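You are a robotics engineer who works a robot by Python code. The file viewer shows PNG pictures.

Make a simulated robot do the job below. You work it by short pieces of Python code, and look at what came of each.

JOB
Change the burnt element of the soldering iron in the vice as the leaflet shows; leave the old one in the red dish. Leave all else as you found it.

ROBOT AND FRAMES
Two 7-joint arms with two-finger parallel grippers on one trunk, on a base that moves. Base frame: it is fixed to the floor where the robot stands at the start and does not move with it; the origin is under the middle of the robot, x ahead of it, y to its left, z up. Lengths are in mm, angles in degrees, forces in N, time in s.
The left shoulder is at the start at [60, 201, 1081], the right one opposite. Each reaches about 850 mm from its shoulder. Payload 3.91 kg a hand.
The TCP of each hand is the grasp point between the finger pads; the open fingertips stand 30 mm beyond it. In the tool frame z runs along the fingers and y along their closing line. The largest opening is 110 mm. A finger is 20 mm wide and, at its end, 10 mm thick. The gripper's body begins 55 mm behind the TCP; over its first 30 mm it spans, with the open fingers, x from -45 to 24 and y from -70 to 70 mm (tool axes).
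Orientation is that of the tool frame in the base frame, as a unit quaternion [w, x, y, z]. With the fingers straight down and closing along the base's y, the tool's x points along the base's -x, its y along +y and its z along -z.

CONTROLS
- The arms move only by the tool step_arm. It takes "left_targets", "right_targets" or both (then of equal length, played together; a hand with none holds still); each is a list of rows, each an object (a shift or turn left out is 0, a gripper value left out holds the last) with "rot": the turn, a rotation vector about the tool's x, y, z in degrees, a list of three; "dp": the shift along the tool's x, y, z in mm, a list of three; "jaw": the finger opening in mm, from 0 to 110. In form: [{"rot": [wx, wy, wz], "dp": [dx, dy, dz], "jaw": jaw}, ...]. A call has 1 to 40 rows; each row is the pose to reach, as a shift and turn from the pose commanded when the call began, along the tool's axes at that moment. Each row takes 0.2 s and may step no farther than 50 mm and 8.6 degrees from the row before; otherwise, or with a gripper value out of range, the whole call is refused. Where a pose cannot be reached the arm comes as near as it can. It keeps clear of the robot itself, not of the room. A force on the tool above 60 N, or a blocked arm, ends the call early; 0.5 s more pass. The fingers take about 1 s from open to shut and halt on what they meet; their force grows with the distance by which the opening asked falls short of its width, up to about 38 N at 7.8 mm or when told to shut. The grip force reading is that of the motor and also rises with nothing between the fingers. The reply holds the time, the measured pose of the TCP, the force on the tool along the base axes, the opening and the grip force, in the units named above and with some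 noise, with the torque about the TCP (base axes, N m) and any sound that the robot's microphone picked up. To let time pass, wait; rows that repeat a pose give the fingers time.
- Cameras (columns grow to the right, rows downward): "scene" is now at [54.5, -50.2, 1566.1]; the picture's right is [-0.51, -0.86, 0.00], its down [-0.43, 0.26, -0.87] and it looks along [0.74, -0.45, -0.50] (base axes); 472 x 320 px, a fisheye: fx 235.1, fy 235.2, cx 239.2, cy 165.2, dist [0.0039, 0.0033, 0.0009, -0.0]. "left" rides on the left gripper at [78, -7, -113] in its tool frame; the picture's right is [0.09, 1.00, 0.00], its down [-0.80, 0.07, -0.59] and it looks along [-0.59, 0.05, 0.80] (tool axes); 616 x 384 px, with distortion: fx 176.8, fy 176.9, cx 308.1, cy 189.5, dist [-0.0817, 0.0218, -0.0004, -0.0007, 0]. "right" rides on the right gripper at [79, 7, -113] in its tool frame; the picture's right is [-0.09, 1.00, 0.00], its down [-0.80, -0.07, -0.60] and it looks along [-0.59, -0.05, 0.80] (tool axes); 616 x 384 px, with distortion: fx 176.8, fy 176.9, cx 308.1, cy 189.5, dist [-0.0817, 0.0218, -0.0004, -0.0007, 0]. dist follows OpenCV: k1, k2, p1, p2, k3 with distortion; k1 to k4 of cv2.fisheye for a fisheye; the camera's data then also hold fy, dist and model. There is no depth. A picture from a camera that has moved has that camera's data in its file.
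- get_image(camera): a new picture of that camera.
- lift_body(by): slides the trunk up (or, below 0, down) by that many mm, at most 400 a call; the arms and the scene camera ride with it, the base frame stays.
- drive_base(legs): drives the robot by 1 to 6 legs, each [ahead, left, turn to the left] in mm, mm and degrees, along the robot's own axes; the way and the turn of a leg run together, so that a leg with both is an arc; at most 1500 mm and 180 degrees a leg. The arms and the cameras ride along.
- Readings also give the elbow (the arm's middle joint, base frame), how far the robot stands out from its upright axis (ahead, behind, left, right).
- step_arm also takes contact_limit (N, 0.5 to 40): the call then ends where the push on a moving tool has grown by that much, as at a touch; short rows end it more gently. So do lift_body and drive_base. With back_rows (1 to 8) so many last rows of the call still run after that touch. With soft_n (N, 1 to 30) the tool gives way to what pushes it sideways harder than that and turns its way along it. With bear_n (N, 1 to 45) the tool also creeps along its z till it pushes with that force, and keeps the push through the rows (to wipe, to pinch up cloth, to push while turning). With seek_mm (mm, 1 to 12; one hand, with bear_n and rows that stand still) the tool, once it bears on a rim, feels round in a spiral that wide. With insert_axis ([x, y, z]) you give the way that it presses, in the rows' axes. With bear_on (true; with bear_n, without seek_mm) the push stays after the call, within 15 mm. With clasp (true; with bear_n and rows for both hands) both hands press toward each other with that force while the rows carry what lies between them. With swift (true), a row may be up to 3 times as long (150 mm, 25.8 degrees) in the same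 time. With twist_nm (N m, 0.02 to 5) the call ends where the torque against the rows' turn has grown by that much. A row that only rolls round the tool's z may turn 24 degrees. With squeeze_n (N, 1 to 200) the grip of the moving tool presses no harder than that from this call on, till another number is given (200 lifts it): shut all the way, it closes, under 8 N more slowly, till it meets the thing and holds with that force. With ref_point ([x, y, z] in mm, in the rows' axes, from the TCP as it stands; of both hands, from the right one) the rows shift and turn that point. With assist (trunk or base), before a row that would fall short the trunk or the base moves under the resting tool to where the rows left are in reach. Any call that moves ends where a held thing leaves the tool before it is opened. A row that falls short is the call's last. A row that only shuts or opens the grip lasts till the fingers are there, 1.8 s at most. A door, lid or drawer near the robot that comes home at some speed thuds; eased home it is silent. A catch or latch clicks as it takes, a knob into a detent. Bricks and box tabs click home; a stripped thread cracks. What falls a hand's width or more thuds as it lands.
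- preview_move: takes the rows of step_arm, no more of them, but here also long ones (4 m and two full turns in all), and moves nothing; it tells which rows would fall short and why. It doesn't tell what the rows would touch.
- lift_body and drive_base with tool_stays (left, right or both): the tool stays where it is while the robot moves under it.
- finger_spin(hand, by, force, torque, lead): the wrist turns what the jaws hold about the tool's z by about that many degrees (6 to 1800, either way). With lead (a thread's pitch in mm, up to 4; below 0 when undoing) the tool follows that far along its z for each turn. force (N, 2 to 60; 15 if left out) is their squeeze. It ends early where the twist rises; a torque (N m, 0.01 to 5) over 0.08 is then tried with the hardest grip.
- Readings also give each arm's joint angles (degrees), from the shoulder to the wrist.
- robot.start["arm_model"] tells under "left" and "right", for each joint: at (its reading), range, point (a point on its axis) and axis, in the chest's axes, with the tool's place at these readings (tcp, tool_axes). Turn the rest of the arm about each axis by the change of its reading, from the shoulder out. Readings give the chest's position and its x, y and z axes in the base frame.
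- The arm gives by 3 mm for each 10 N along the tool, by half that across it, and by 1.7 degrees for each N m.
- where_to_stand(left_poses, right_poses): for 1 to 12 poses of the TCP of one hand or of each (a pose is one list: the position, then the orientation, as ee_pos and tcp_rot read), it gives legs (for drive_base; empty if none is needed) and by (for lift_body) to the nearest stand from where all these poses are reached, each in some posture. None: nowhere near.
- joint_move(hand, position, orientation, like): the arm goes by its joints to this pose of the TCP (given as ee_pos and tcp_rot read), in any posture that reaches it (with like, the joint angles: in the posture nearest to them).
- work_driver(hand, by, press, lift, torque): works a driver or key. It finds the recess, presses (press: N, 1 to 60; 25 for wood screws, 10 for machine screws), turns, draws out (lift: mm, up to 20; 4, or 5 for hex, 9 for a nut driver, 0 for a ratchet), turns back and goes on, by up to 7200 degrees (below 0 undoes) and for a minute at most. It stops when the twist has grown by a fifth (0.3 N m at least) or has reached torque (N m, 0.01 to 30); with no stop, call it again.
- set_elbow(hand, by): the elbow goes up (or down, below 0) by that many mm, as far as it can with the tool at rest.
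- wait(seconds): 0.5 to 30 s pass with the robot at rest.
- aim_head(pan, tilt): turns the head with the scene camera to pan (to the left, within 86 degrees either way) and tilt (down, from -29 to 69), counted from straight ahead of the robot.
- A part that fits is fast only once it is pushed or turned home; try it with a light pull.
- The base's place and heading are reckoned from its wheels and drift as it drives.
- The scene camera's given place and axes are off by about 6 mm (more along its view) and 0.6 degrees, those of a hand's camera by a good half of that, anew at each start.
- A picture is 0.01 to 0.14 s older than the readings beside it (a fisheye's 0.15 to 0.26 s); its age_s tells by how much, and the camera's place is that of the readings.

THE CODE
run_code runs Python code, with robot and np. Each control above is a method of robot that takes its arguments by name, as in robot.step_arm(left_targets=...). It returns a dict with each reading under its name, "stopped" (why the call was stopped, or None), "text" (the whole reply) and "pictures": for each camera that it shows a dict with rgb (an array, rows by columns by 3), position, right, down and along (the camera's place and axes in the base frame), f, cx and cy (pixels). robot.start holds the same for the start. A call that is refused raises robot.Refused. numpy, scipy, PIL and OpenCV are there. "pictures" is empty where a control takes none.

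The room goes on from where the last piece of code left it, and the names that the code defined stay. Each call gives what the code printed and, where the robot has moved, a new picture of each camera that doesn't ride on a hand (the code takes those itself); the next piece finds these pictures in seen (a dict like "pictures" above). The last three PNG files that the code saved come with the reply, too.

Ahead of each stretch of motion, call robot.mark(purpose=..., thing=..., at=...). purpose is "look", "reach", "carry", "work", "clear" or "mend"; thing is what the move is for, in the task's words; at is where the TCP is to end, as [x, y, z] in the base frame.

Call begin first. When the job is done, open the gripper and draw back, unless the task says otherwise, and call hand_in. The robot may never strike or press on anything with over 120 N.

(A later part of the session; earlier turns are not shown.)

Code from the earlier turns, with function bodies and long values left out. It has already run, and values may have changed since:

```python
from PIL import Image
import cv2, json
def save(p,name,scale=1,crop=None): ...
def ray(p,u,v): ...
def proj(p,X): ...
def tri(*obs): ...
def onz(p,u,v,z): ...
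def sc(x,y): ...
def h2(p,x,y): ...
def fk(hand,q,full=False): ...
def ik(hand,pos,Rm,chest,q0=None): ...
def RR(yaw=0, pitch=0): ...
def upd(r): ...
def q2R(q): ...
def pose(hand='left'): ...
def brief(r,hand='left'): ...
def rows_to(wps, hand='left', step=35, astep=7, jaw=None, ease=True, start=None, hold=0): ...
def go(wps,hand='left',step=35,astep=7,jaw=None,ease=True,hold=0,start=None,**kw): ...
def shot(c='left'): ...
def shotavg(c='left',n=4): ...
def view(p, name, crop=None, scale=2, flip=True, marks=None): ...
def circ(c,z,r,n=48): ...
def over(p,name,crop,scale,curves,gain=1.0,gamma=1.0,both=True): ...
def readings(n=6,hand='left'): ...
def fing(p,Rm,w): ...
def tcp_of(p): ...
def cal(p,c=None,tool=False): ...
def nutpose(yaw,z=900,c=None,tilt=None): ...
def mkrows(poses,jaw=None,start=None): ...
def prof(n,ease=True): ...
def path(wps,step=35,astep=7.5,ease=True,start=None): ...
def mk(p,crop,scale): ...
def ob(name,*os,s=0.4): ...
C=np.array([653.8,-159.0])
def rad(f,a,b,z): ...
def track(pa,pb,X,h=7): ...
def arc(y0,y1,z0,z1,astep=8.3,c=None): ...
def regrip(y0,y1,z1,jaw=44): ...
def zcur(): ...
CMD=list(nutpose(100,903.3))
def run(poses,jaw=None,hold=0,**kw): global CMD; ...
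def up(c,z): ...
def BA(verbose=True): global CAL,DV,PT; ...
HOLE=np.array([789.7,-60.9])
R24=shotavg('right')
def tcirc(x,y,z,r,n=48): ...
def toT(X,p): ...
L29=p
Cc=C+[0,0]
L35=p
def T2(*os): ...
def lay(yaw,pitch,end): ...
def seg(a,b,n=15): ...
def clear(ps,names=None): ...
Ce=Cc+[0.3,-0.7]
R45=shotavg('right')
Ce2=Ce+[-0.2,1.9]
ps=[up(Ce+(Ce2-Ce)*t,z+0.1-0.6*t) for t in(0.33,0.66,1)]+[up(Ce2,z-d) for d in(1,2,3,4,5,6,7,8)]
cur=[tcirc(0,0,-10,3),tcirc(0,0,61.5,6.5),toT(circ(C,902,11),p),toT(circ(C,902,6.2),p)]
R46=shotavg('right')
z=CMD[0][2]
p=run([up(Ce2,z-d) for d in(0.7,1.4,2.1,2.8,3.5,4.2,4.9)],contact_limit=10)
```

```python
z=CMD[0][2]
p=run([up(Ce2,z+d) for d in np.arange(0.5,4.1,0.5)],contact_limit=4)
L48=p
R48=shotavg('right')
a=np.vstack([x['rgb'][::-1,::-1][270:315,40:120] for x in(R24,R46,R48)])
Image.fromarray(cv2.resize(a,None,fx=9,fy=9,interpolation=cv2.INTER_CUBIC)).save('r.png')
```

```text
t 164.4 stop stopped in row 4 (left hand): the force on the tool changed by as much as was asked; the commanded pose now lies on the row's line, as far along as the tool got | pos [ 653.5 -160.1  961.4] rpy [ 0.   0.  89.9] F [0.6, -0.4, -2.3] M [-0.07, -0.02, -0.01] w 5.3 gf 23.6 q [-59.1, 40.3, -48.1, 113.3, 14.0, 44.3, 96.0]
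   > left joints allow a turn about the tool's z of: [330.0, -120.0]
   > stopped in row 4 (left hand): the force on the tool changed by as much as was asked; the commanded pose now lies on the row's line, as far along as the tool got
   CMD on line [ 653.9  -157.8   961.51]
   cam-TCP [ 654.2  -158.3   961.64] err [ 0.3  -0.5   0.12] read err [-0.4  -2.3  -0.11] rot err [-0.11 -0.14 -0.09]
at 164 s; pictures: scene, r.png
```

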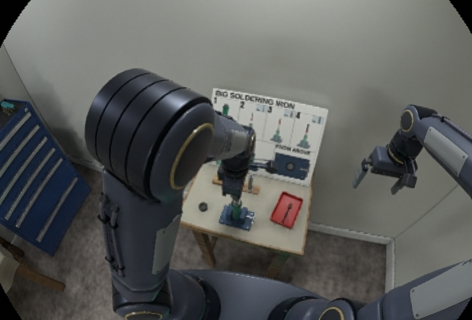

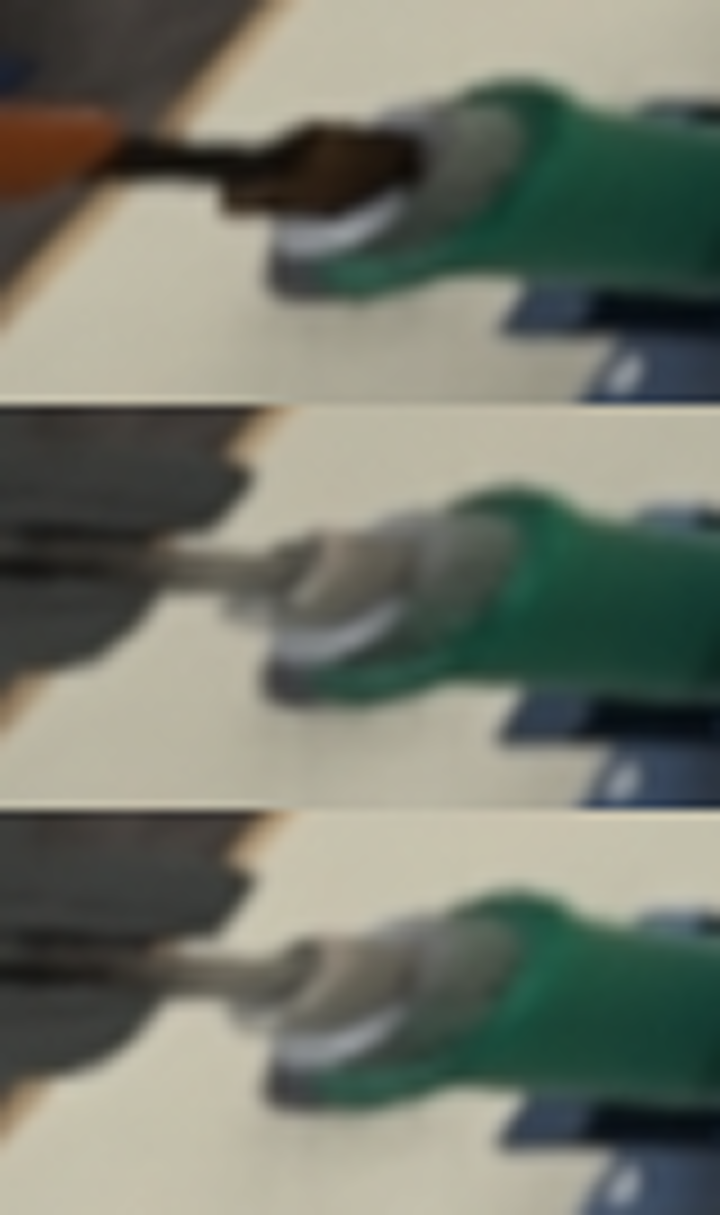

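```python
robot.mark(purpose='clear',thing='new element',at=[654,-158,1016])
p=run([tuple(CMD)],jaw=26)
L49=p
_=view(p,'b.png',(284,176,334,270),10)
robot.mark(purpose='reach',thing='tip of the soldering iron',at=[789,-62,834])
HT=np.array([788.8,-62.1])
ps=path([up(Ce2,1014),up((680,-140),1018),up((750,-88),970),up(HT,895),up(HT,834)],step=[20,25,35,35,16])
p=run(ps)
L50=p
cur=[tcirc(0,0,10.3,5.5),tcirc(0,0,49.3,5.5),toT(circ(HOLE,792,6.5),p),tcirc(0,0,-17.5,.5,6)]
g50=over(cal(p,tool=True),'a.png',(284,176,334,270),12,cur,gamma=0.7)
f=view(p,'l.png')
```

```text
t 165.2 stop None | pos [ 653.3 -160.   962. ] rpy [ 0.1 -0.1 90. ] F [0.8, 0.3, -0.3] M [0.0, -0.03, 0.0] w 26.5 gf 0.0 q [-59.2, 40.3, -48.1, 113.2, 13.9, 44.5, 96.0]
   > left joints allow a turn about the tool's z of: [330.0, -120.0]
   cam-TCP [ 653.9  -158.25  962.18] err [-0.   -0.45  0.67] read err [-0.6  -2.2   0.49] rot err [-0.08 -0.09 -0.08]
t 168.7 stop None | pos [787.3 -62.3 834.5] rpy [ 0.1 -0.1 89.9] F [0.4, -0.2, -0.3] M [0.01, -0.01, 0.03] w 26.5 gf 0.0 q [-24.7, 61.1, -37.8, 88.1, 19.8, 39.9, 77.5]
   > left joints allow a turn about the tool's z of: [300.0, -120.0]
   cam-TCP [789.42 -60.98 834.61] err [0.62 1.12 0.61] read err [-1.5 -0.2  0.5] rot err [ 0.01  0.   -0.02]
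at 169 s; pictures: scene, b.png, a.png, l.png
```

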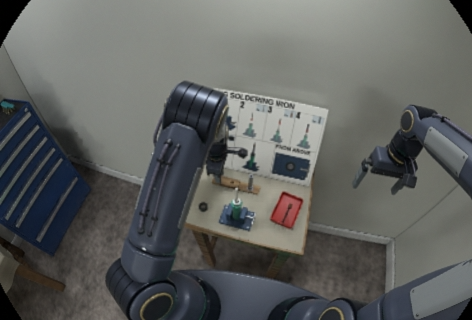

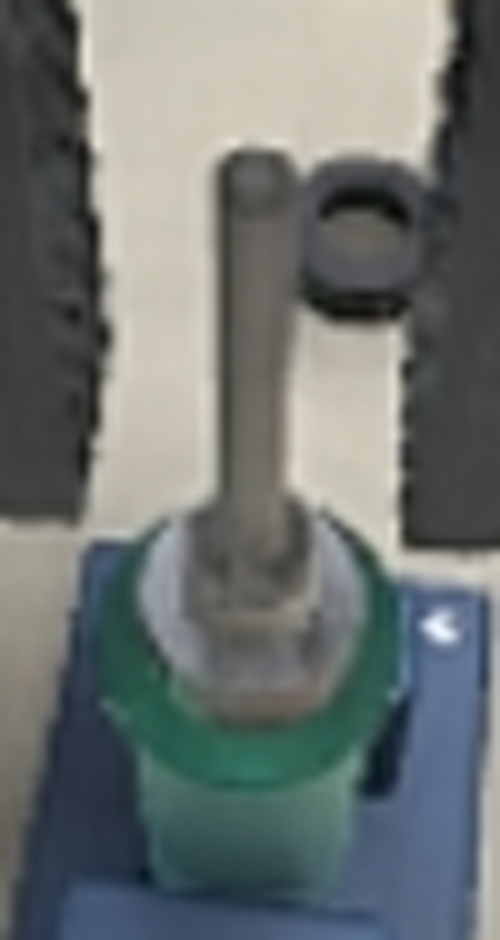

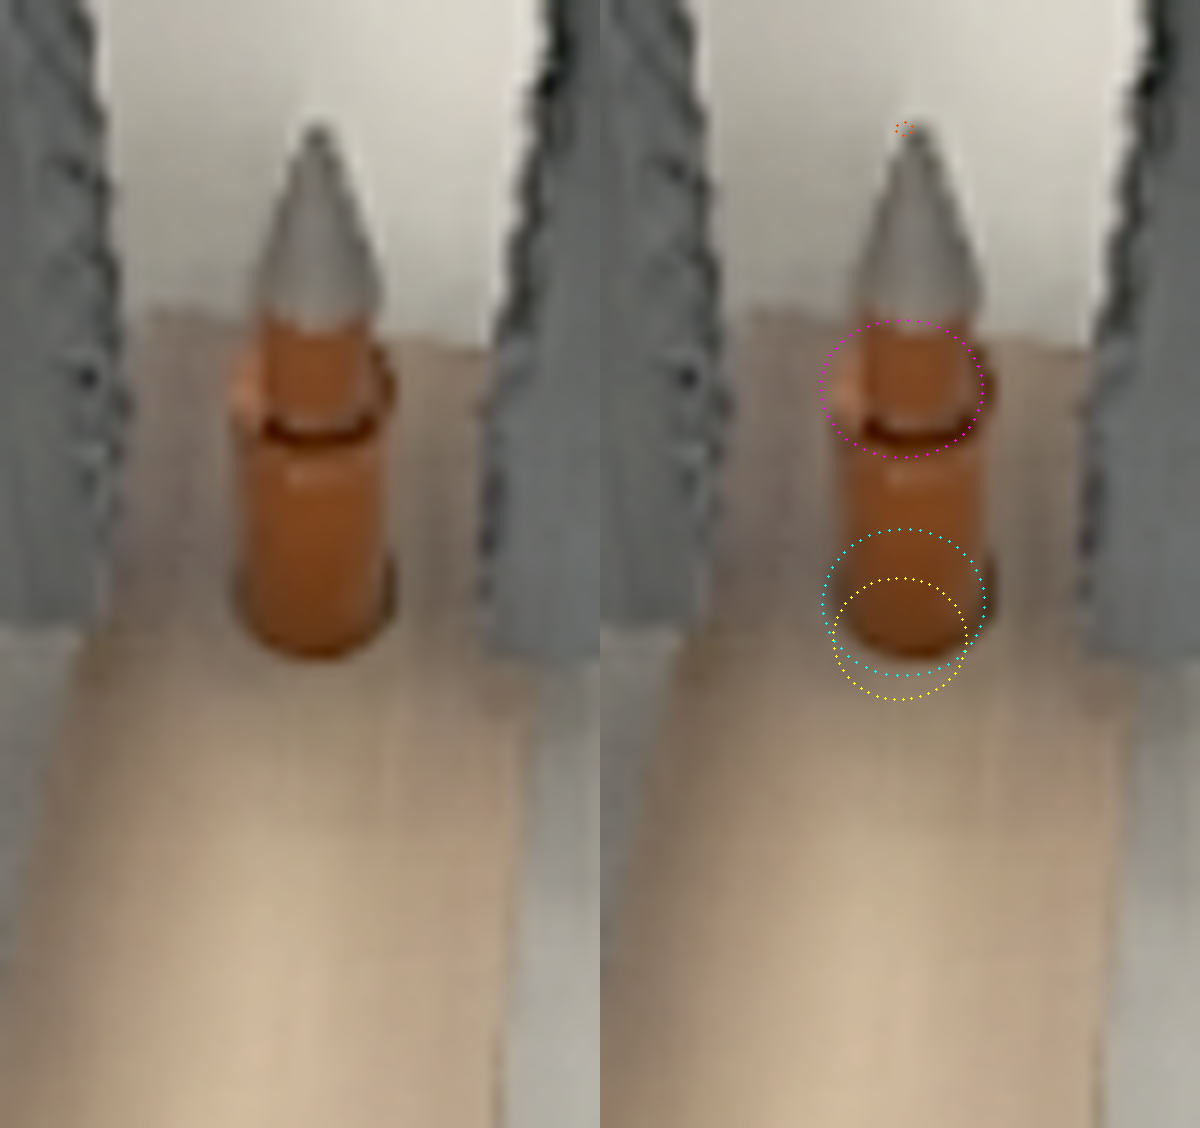

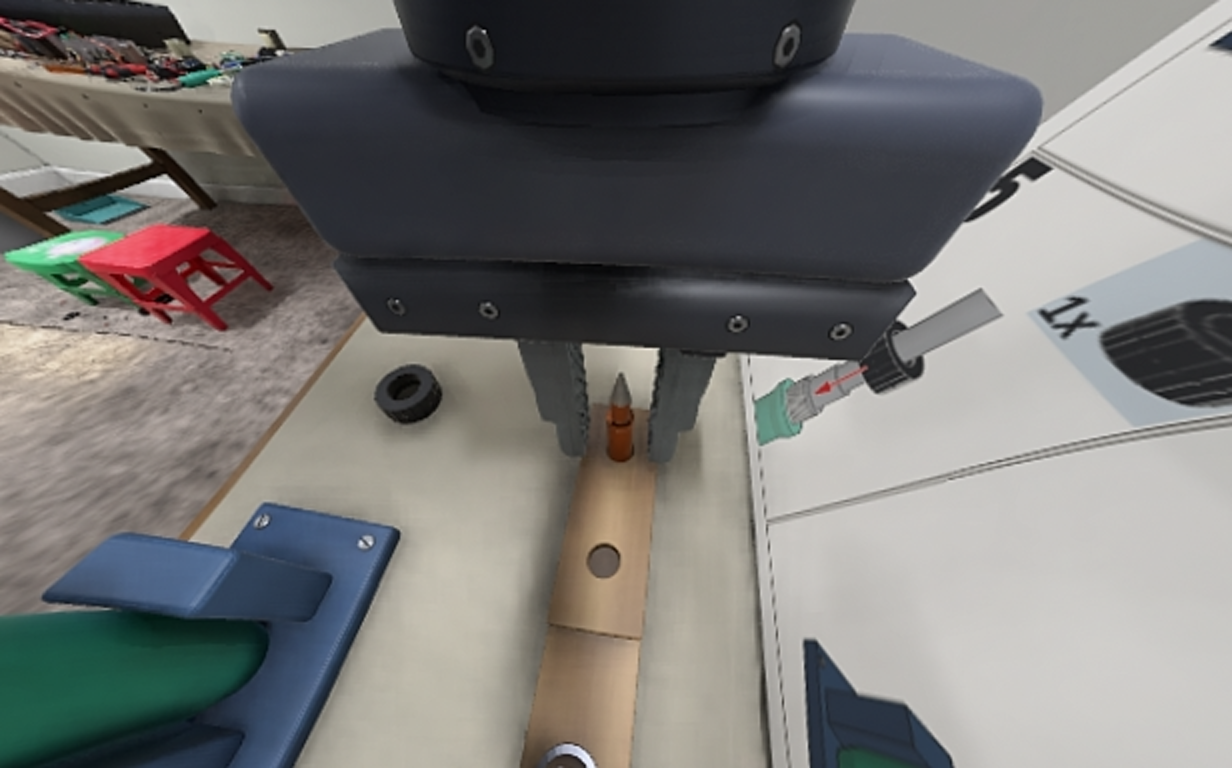

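```python
robot.mark(purpose='carry',thing='tip of the soldering iron',at=[654,-159,1028])
HT2=HT+[0.5,0]
p=run([up(HT2,834)],jaw=0,squeeze_n=22)
L51=p
p=run([up(HT2,z) for z in[836,839,843,847,851]],contact_limit=8)
L52=p
if p['r']['stopped'] is None:
    Ct=C+[0,0.1]
    wps=[up(HT2,915),up((750,-88),1005),up((675,-144),1048),up(Ct,1043),up(Ct,1028)]
    p=run(path(wps,step=[28,35,30,16,8]))
    L53=p
    cur=[tcirc(0,0,10.3,5.5),tcirc(0,0,49.3,5.5),toT(circ(C,902,11),p),toT(circ(C,913.5,6.5),p),toT(circ(C,974,3),p),toT(circ(C,890,17),p)]
    g53=over(cal(p,tool=True),'a.png',(284,180,334,280),12,cur,gamma=0.8)
```

```text
t 170.7 stop None | pos [790.1 -62.1 834.1] rpy [-0.2 -0.3 90. ] F [0.1, 0.7, 1.3] M [0.04, 0.01, 0.04] w 10.4 gf 19.4 q [-24.9, 61.3, -38.1, 87.9, 19.7, 39.9, 77.8]
   > left joints allow a turn about the tool's z of: [300.0, -120.0]
   cam-TCP [789.6  -60.89 834.88] err [0.3  1.21 0.88] read err [0.8 0.  0.1] rot err [ 0.36 -0.12 -0.05]
t 172.1 stop None | pos [789.  -62.6 850.9] rpy [-0.2 -0.2 89.9] F [-0.2, -0.7, -1.0] M [-0.01, -0.04, 0.01] w 10.4 gf 19.9 q [-26.2, 59.2, -39.0, 88.3, 19.0, 41.8, 78.2]
   > left joints allow a turn about the tool's z of: [300.0, -120.0]
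   cam-TCP [789.73 -62.29 851.3 ] err [ 0.43 -0.19  0.3 ] read err [-0.3 -0.5 -0.1] rot err [ 0.16 -0.15  0.05]
t 175.2 stop None | pos [ 652.1 -159.2 1027.1] rpy [-0.2 -0.2 90. ] F [0.1, 0.0, 0.8] M [0.02, 0.02, 0.01] w 10.4 gf 19.2 q [-66.3, 33.2, -53.2, 108.9, 8.0, 56.0, 101.2]
   > left joints allow a turn about the tool's z of: [310.0, -120.0]
   cam-TCP [ 652.41 -158.73 1026.82] err [-1.39  0.17 -1.18] read err [-1.7 -0.3 -0.9] rot err [ 0.24 -0.08  0.03]
at 175 s; pictures: scene, a.png
```

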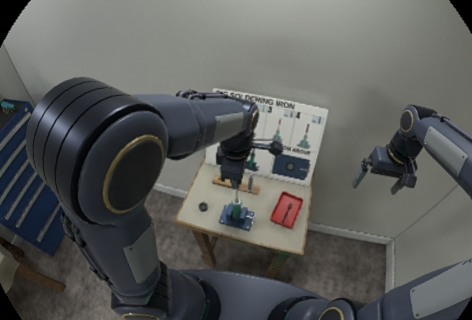

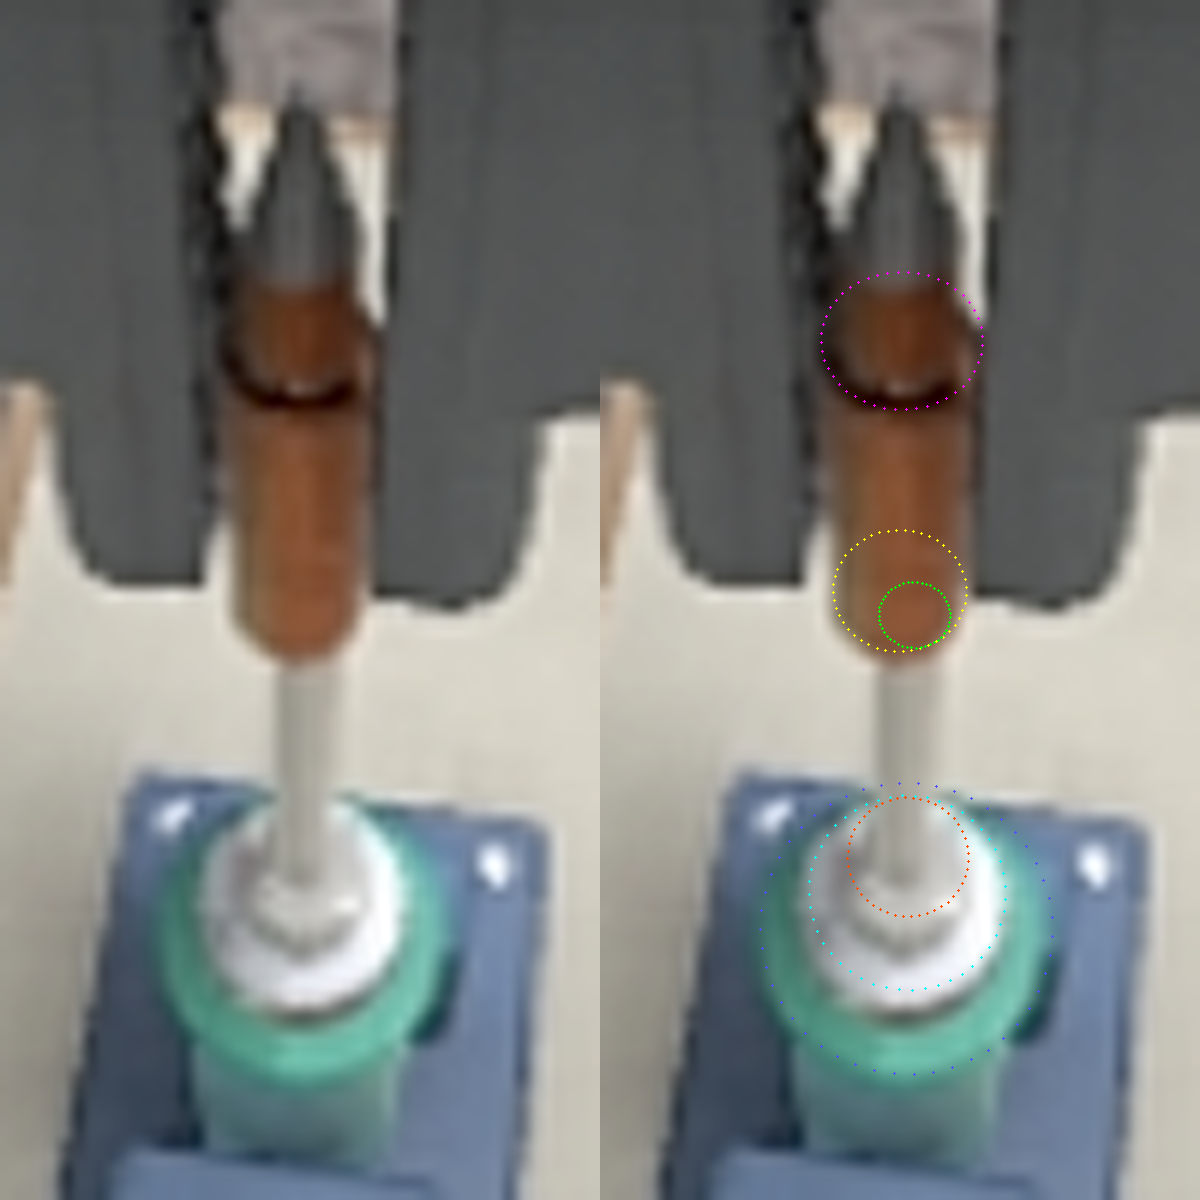

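```python
robot.mark(purpose='work',thing='tip of the soldering iron',at=[654,-159,987])
Ct2=Ct+[0.3,0]
p=run([up(Ct2,z) for z in[1026.5,1025,1023.5,1022,1020.5,1019,1017,1014,1010,1005,1000,996,993,991,989.5,988,986.5,985,983.5,982]],contact_limit=4)
L54=p
cur=[tcirc(0,0,10.3,5.5),tcirc(0,0,49.3,5.5),toT(circ(C,902,11),p),toT(circ(C,913.5,6.5),p),toT(circ(C,974,3),p),toT(circ(C,890,17),p)]
g54=over(cal(p,tool=True),'a.png',(284,180,334,280),12,cur,gamma=0.8)
```

```text
t 179.5 stop stopped in row 19 (left hand): the force on the tool changed by as much as was asked; the commanded pose now lies on the row's line, as far along as the tool got | pos [ 654.8 -159.9  986.5] rpy [-0.2 -0.2 90. ] F [-0.1, 0.5, 0.9] M [0.0, -0.01, -0.02] w 10.4 gf 19.4 q [-61.7, 37.4, -49.8, 111.8, 11.1, 48.6, 98.6]
   > left joints allow a turn about the tool's z of: [340.0, -120.0]
   > stopped in row 19 (left hand): the force on the tool changed by as much as was asked; the commanded pose now lies on the row's line, as far along as the tool got
   CMD on line [ 654.1 -158.9  986.8]
   cam-TCP [ 652.77 -157.32  987.08] err [-1.33  1.58  0.28] read err [ 0.7 -1.  -0.3] rot err [ 0.3  -0.17 -0.02]
at 180 s; pictures: scene, a.png
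```

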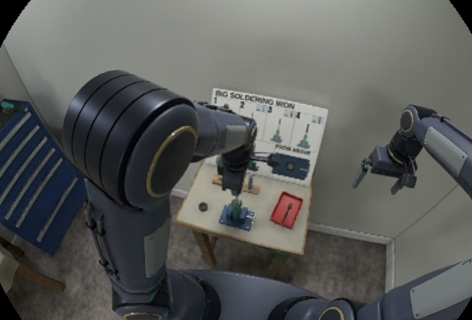

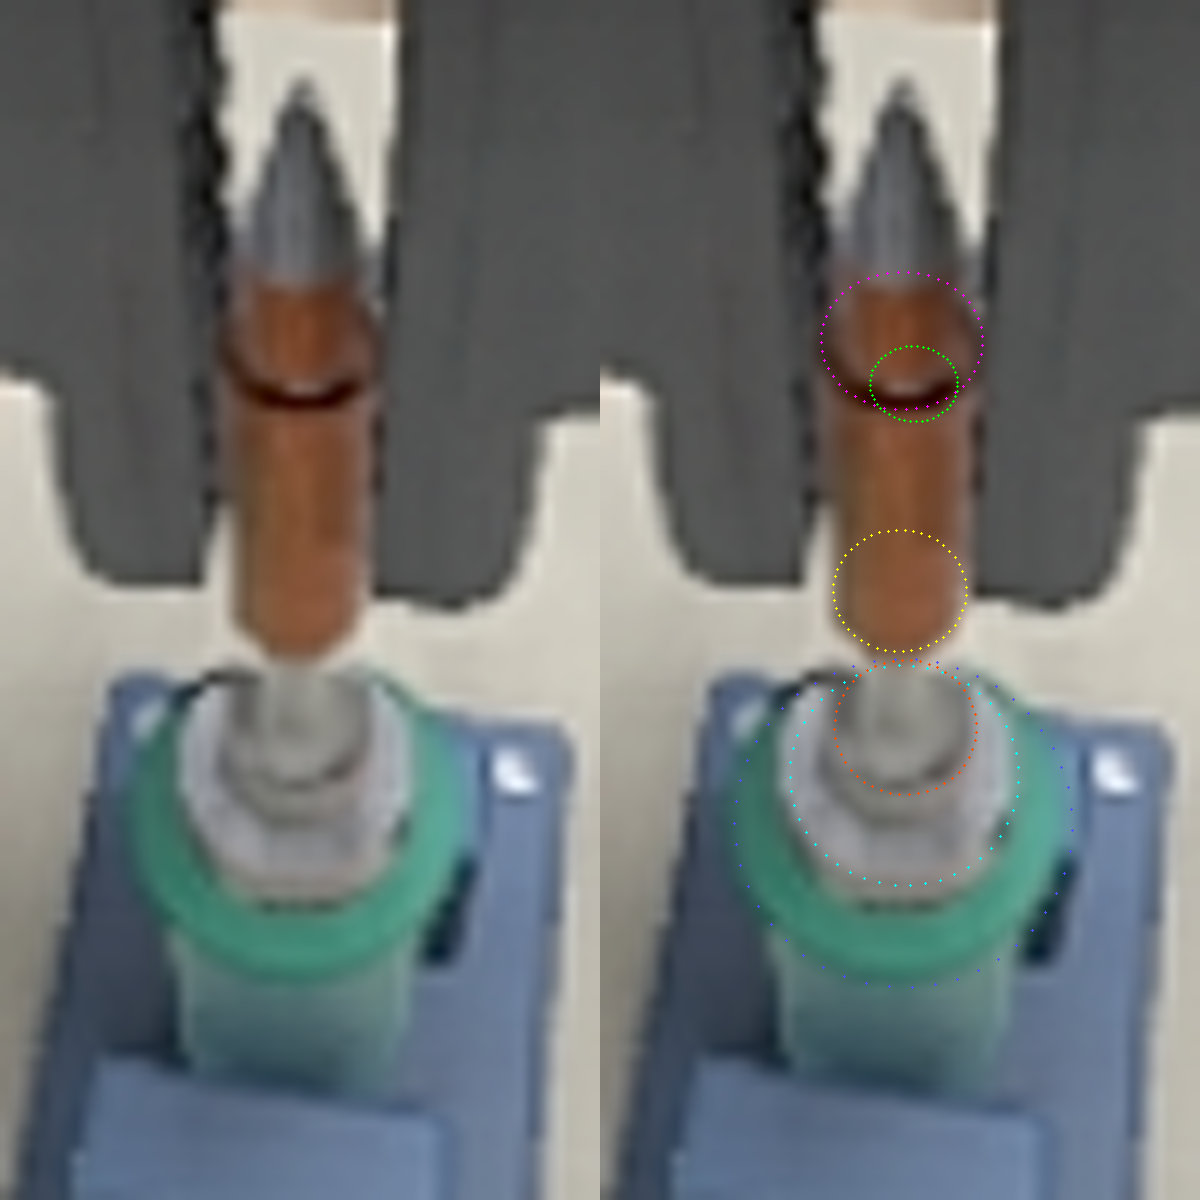

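```python
z=CMD[0][2]
p=run([up(Ct2,z-d) for d in(0.8,1.6,2.4,3.2,4,4.8,5.6)],contact_limit=9)
L55=p
a=np.hstack([x['rgb'][::-1,::-1][176:270,284:334] for x in(L29,L54,L55)])
Image.fromarray(cv2.resize(a,None,fx=10,fy=10,interpolation=cv2.INTER_CUBIC)).save('a.png')
R55=shotavg('right')
a=np.vstack([x['rgb'][::-1,::-1][270:315,0:120] for x in(R24,R55)])
Image.fromarray(cv2.resize(a,None,fx=9,fy=9,interpolation=cv2.INTER_CUBIC)).save('r.png')
```

```text
t 181.3 stop stopped in row 7 (left hand): the force on the tool changed by as much as was asked; the commanded pose now lies on the row's line, as far along as the tool got | pos [ 653.9 -160.2  986.4] rpy [-0.2 -0.2 90. ] F [0.3, -1.2, -0.2] M [0.02, 0.01, -0.04] w 10.4 gf 19.8 q [-61.5, 37.6, -49.7, 111.6, 11.1, 48.7, 98.5]
   > left joints allow a turn about the tool's z of: [340.0, -120.0]
   > heard: pop
   > stopped in row 7 (left hand): the force on the tool changed by as much as was asked; the commanded pose now lies on the row's line, as far along as the tool got
   CMD on line [ 654.1  -158.9   986.58]
   cam-TCP [ 654.78 -158.51  986.75] err [0.68 0.39 0.17] read err [-0.2  -1.3  -0.18] rot err [ 0.2  -0.2  -0.06]
at 181 s; pictures: scene, a.png, r.png
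```

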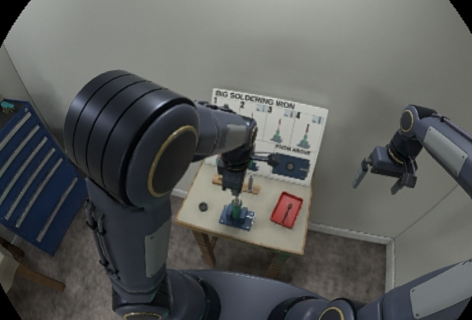

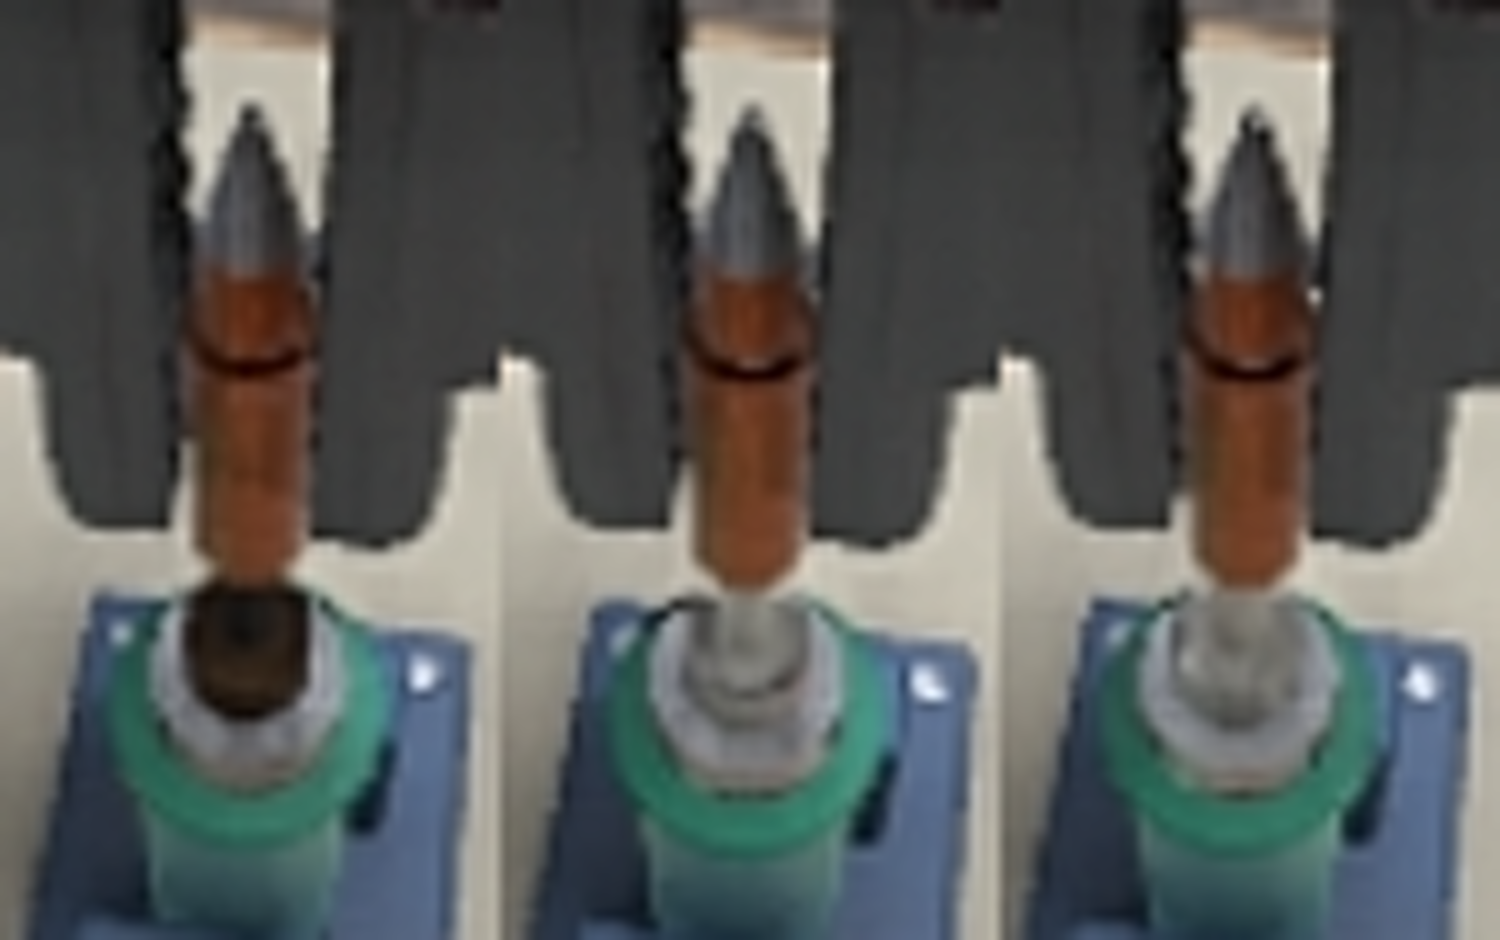

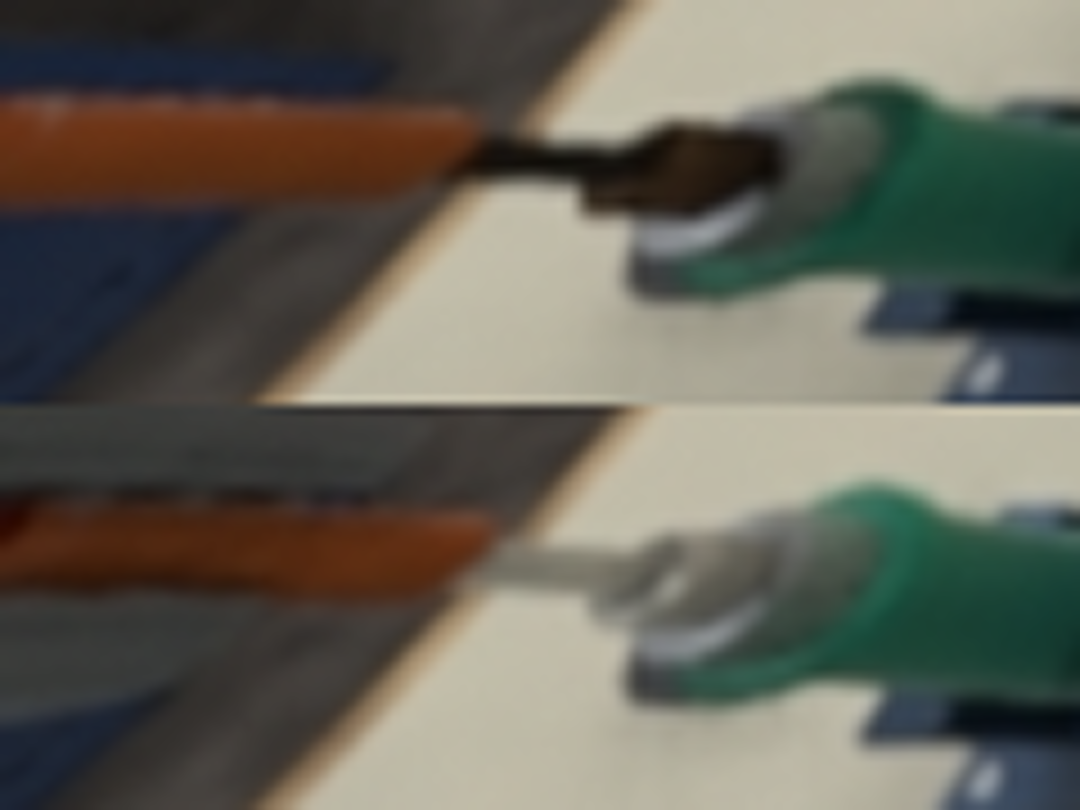

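```python
z=CMD[0][2]
p=run([up(Ct2,z+d) for d in np.arange(0.5,4.1,0.5)],contact_limit=3)
L56=p
a=np.hstack([x['rgb'][::-1,::-1][176:270,284:334] for x in(L54,L55,L56)])
Image.fromarray(cv2.resize(a,None,fx=10,fy=10,interpolation=cv2.INTER_CUBIC)).save('a.png')
R56=shotavg('right')
a=np.vstack([x['rgb'][::-1,::-1][270:315,0:120] for x in(R55,R56)])
Image.fromarray(cv2.resize(a,None,fx=9,fy=9,interpolation=cv2.INTER_CUBIC)).save('r.png')
```

```text
t 183.3 stop None | pos [ 654.  -160.3  988.7] rpy [-0.2  0.2 90. ] F [0.1, -0.1, -0.1] M [0.04, -0.01, -0.01] w 10.4 gf 19.6 q [-61.9, 37.1, -49.8, 111.6, 11.0, 49.1, 98.7]
   > left joints allow a turn about the tool's z of: [340.0, -120.0]
   cam-TCP [ 653.85 -158.97  989.07] err [-0.25 -0.07 -1.51] read err [-0.1  -1.4  -1.88] rot err [ 0.06 -0.2  -0.05]
at 183 s; pictures: scene, a.png, r.png
```

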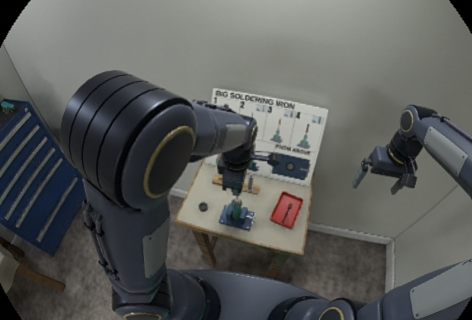

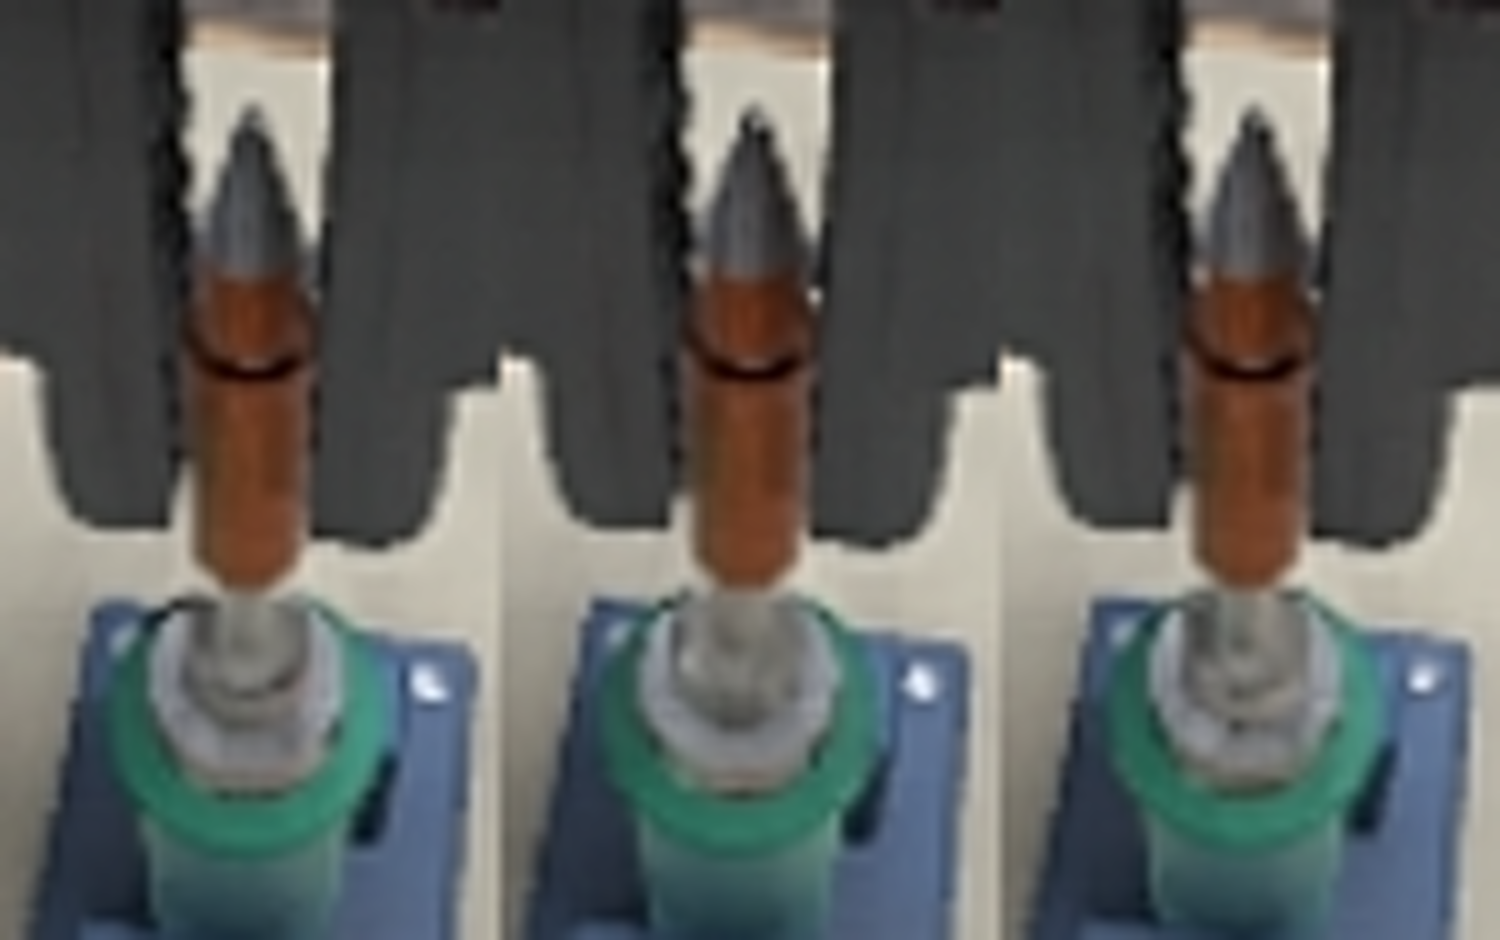

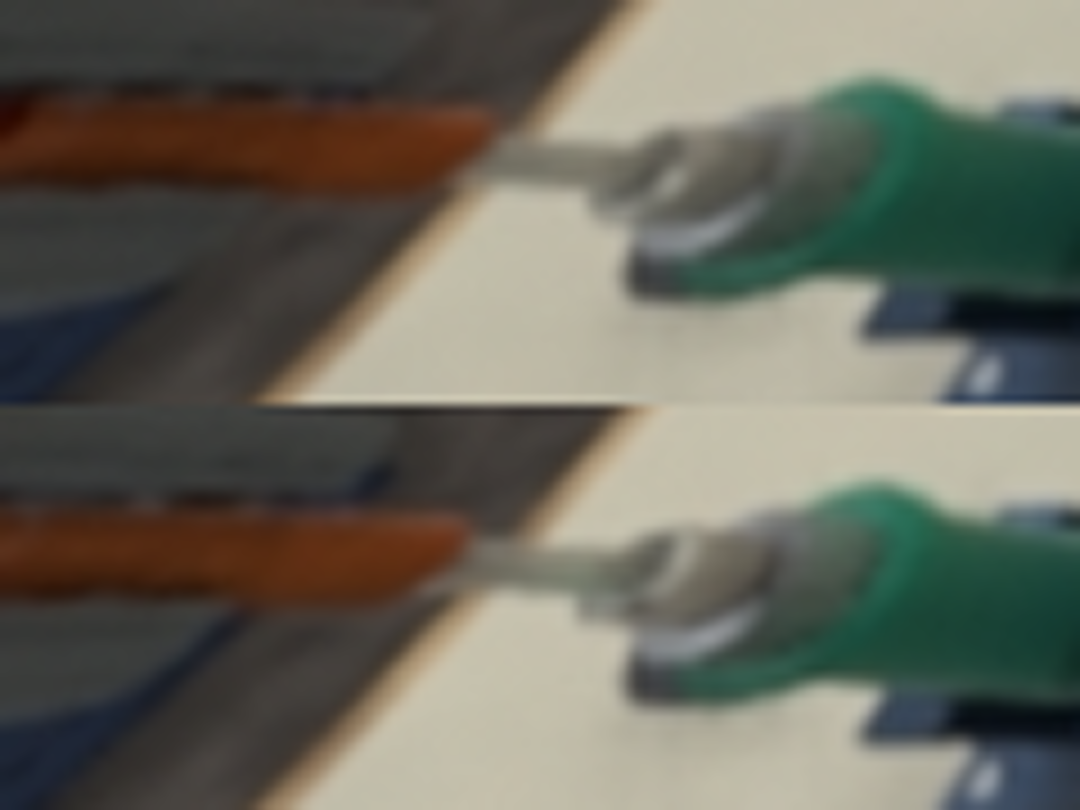

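```python
robot.mark(purpose='mend',thing='tip of the soldering iron',at=[789,-62,834])
p=run([up(Ct2,z) for z in np.r_[994,np.arange(999,1036,5)]],contact_limit=4)
if p['r']['stopped'] is None:
    HT3=np.array([789.3,-61.3])
    ps=path([up((672,-146),1044),up((750,-88),1000),up(HT3,910),up(HT3,845)],step=[16,35,35,18])
    p=run(ps)
    L57=p
    cur=[tcirc(0,0,10.3,5.5),tcirc(0.9,0,49.3,5.5),toT(circ(HOLE,792,6.5),p),tcirc(0.9,0,tcp_of(p)[0][2]-792,6.5)]
    g57=over(cal(p,tool=True),'a.png',(284,200,334,260),14,cur,gamma=0.7)
```

```text
t 185.5 stop None | pos [ 654.1 -159.6 1032.3] rpy [-0.2  0.2 90. ] F [-0.4, 0.9, -0.6] M [0.06, -0.01, -0.02] w 10.4 gf 19.9 q [-66.1, 32.7, -53.1, 108.2, 7.7, 56.8, 101.4]
   > left joints allow a turn about the tool's z of: [310.0, -120.0]
   cam-TCP [ 653.88 -157.87 1031.57] err [-0.22  1.03 -2.43] read err [ 0.  -0.7 -1.7] rot err [-0.09 -0.09 -0.07]
t 188.6 stop None | pos [789.1 -62.6 844.2] rpy [-0.2  0.2 90. ] F [-0.3, -0.4, 0.0] M [-0.02, 0.01, -0.03] w 10.4 gf 19.6 q [-25.1, 59.8, -38.0, 88.2, 19.0, 40.9, 78.0]
   > left joints allow a turn about the tool's z of: [300.0, -120.0]
   cam-TCP [788.94 -62.05 845.41] err [-0.36 -0.75  0.41] read err [-0.2 -1.3 -0.8] rot err [-0.12 -0.15  0.04]
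at 189 s; pictures: scene, a.png
```

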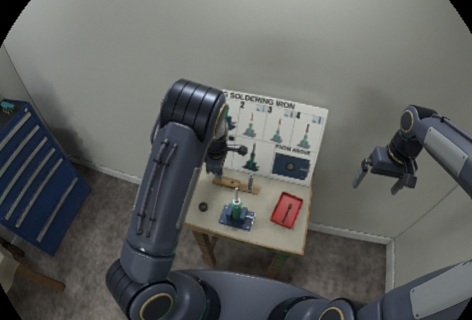

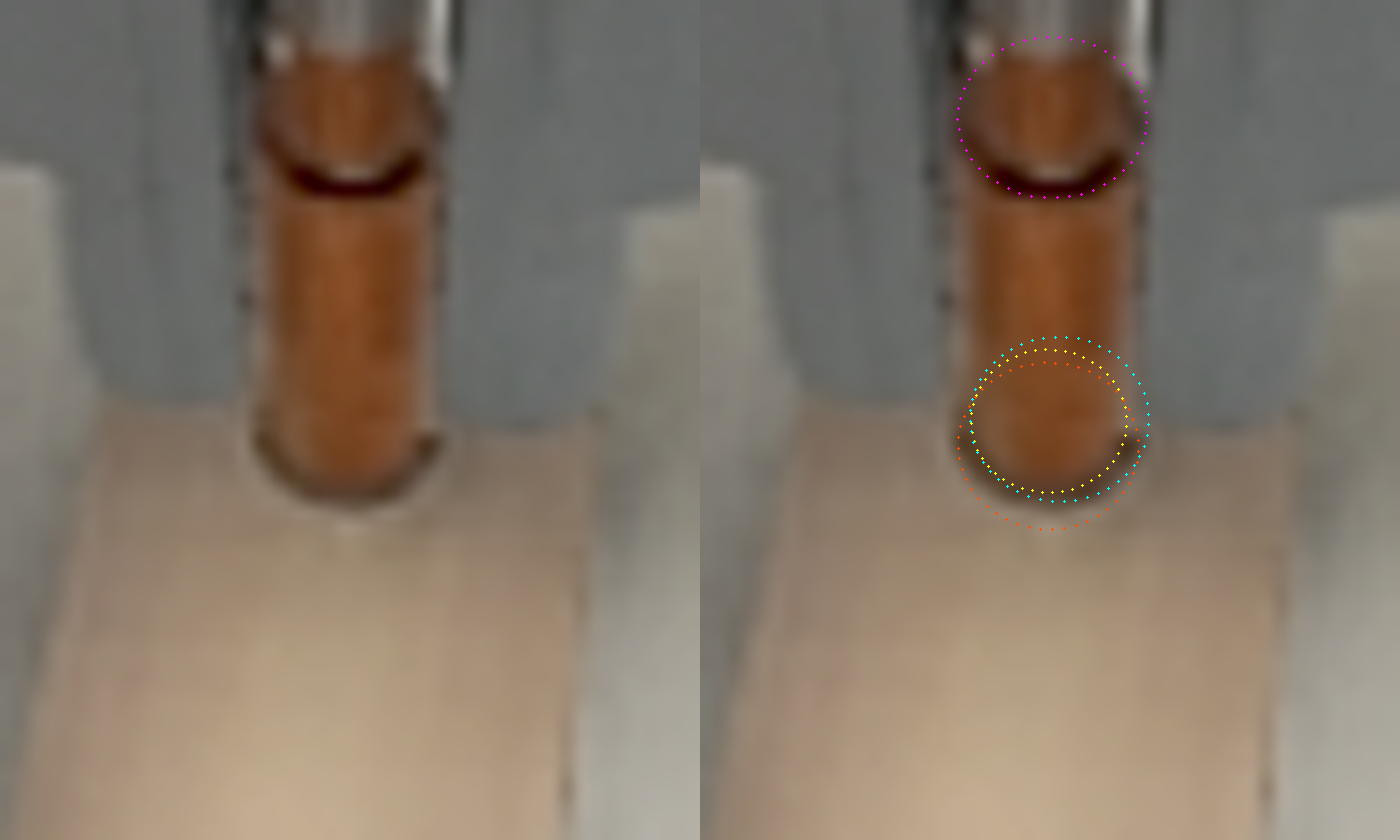

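```python
HT4=HT3+[0,0.6]
p=run([up(HT4,z) for z in[844,842.5,841,839,837,835.5,834,832.5,831,829.5,828]],contact_limit=3)
L58=p
_=view(p,'a.png',(284,176,334,270),10)
```

```text
t 190.9 stop stopped in row 9 (left hand): the force on the tool changed by as much as was asked; the commanded pose now lies on the row's line, as far along as the tool got | pos [788.2 -60.6 833.4] rpy [-0.2  0.2 90. ] F [0.2, 0.3, -0.2] M [-0.01, 0.02, 0.02] w 10.4 gf 19.4 q [-24.2, 60.8, -37.5, 88.2, 19.3, 39.6, 77.5]
   > left joints allow a turn about the tool's z of: [300.0, -120.0]
   > stopped in row 9 (left hand): the force on the tool changed by as much as was asked; the commanded pose now lies on the row's line, as far along as the tool got
   CMD on line [789.3  -60.7  833.51]
   cam-TCP [789.28 -59.88 833.62] err [-0.02  0.82  0.1 ] read err [-1.1   0.1  -0.11] rot err [-0.19 -0.19  0.  ]
at 191 s; pictures: scene, a.png
```

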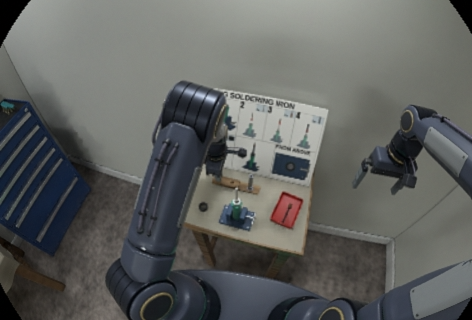

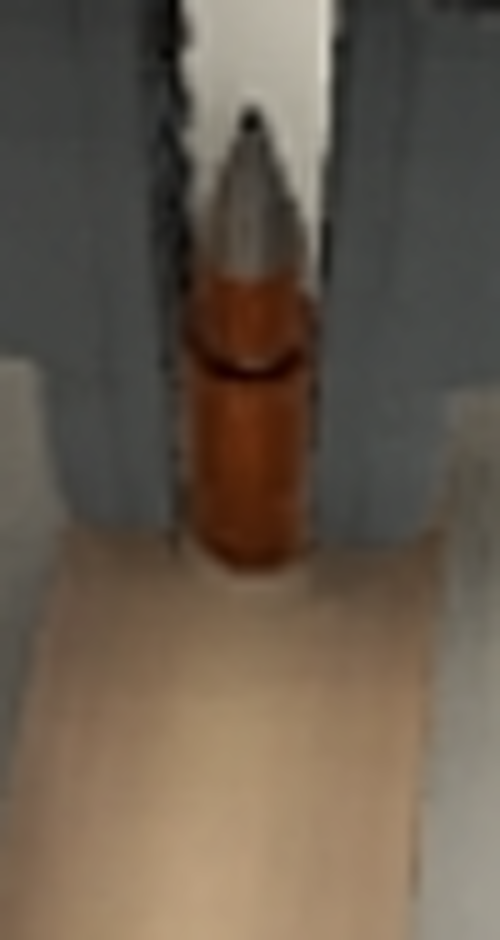

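```python
p=run([tuple(CMD)],jaw=26)
L59=p
_=view(p,'b.png',(284,176,334,270),10)
robot.mark(purpose='mend',thing='new element',at=[654,-159,962])
Cc=C+[0.1,0]
ps=path([up(HT4,900),up((750,-88),970),up((680,-140),1018),up(Cc,1016),up(Cc,961.5)],step=[20,35,35,25,16])
p=run(ps)
L60=p
a=np.hstack([x['rgb'][::-1,::-1][176:270,284:334] for x in(L35,L49,L60)])
Image.fromarray(cv2.resize(a,None,fx=10,fy=10,interpolation=cv2.INTER_CUBIC)).save('a.png')
```

```text
t 191.7 stop None | pos [788.5 -60.8 833. ] rpy [-0.1  0.1 90. ] F [-0.3, -0.1, 0.6] M [0.0, 0.02, 0.0] w 26.5 gf 0.2 q [-24.2, 61.0, -37.5, 88.0, 19.3, 39.8, 77.6]
   > left joints allow a turn about the tool's z of: [300.0, -120.0]
   cam-TCP [789.04 -60.12 833.16] err [-0.26  0.58 -0.36] read err [-0.8  -0.1  -0.51] rot err [ 0.04  0.   -0.03]
t 195.1 stop None | pos [ 653.9 -159.3  958.4] rpy [-0.1  0.1 90. ] F [0.5, 0.0, -0.4] M [-0.01, -0.01, 0.0] w 26.5 gf 0.0 q [-57.7, 40.1, -46.3, 113.3, 12.7, 43.6, 97.2]
   > left joints allow a turn about the tool's z of: [330.0, -120.0]
   cam-TCP [ 654.35 -158.17  958.08] err [ 0.45  0.83 -3.42] read err [ 0.  -0.3 -3.1] rot err [-0.09 -0.05  0.04]
at 195 s; pictures: scene, b.png, a.png
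```

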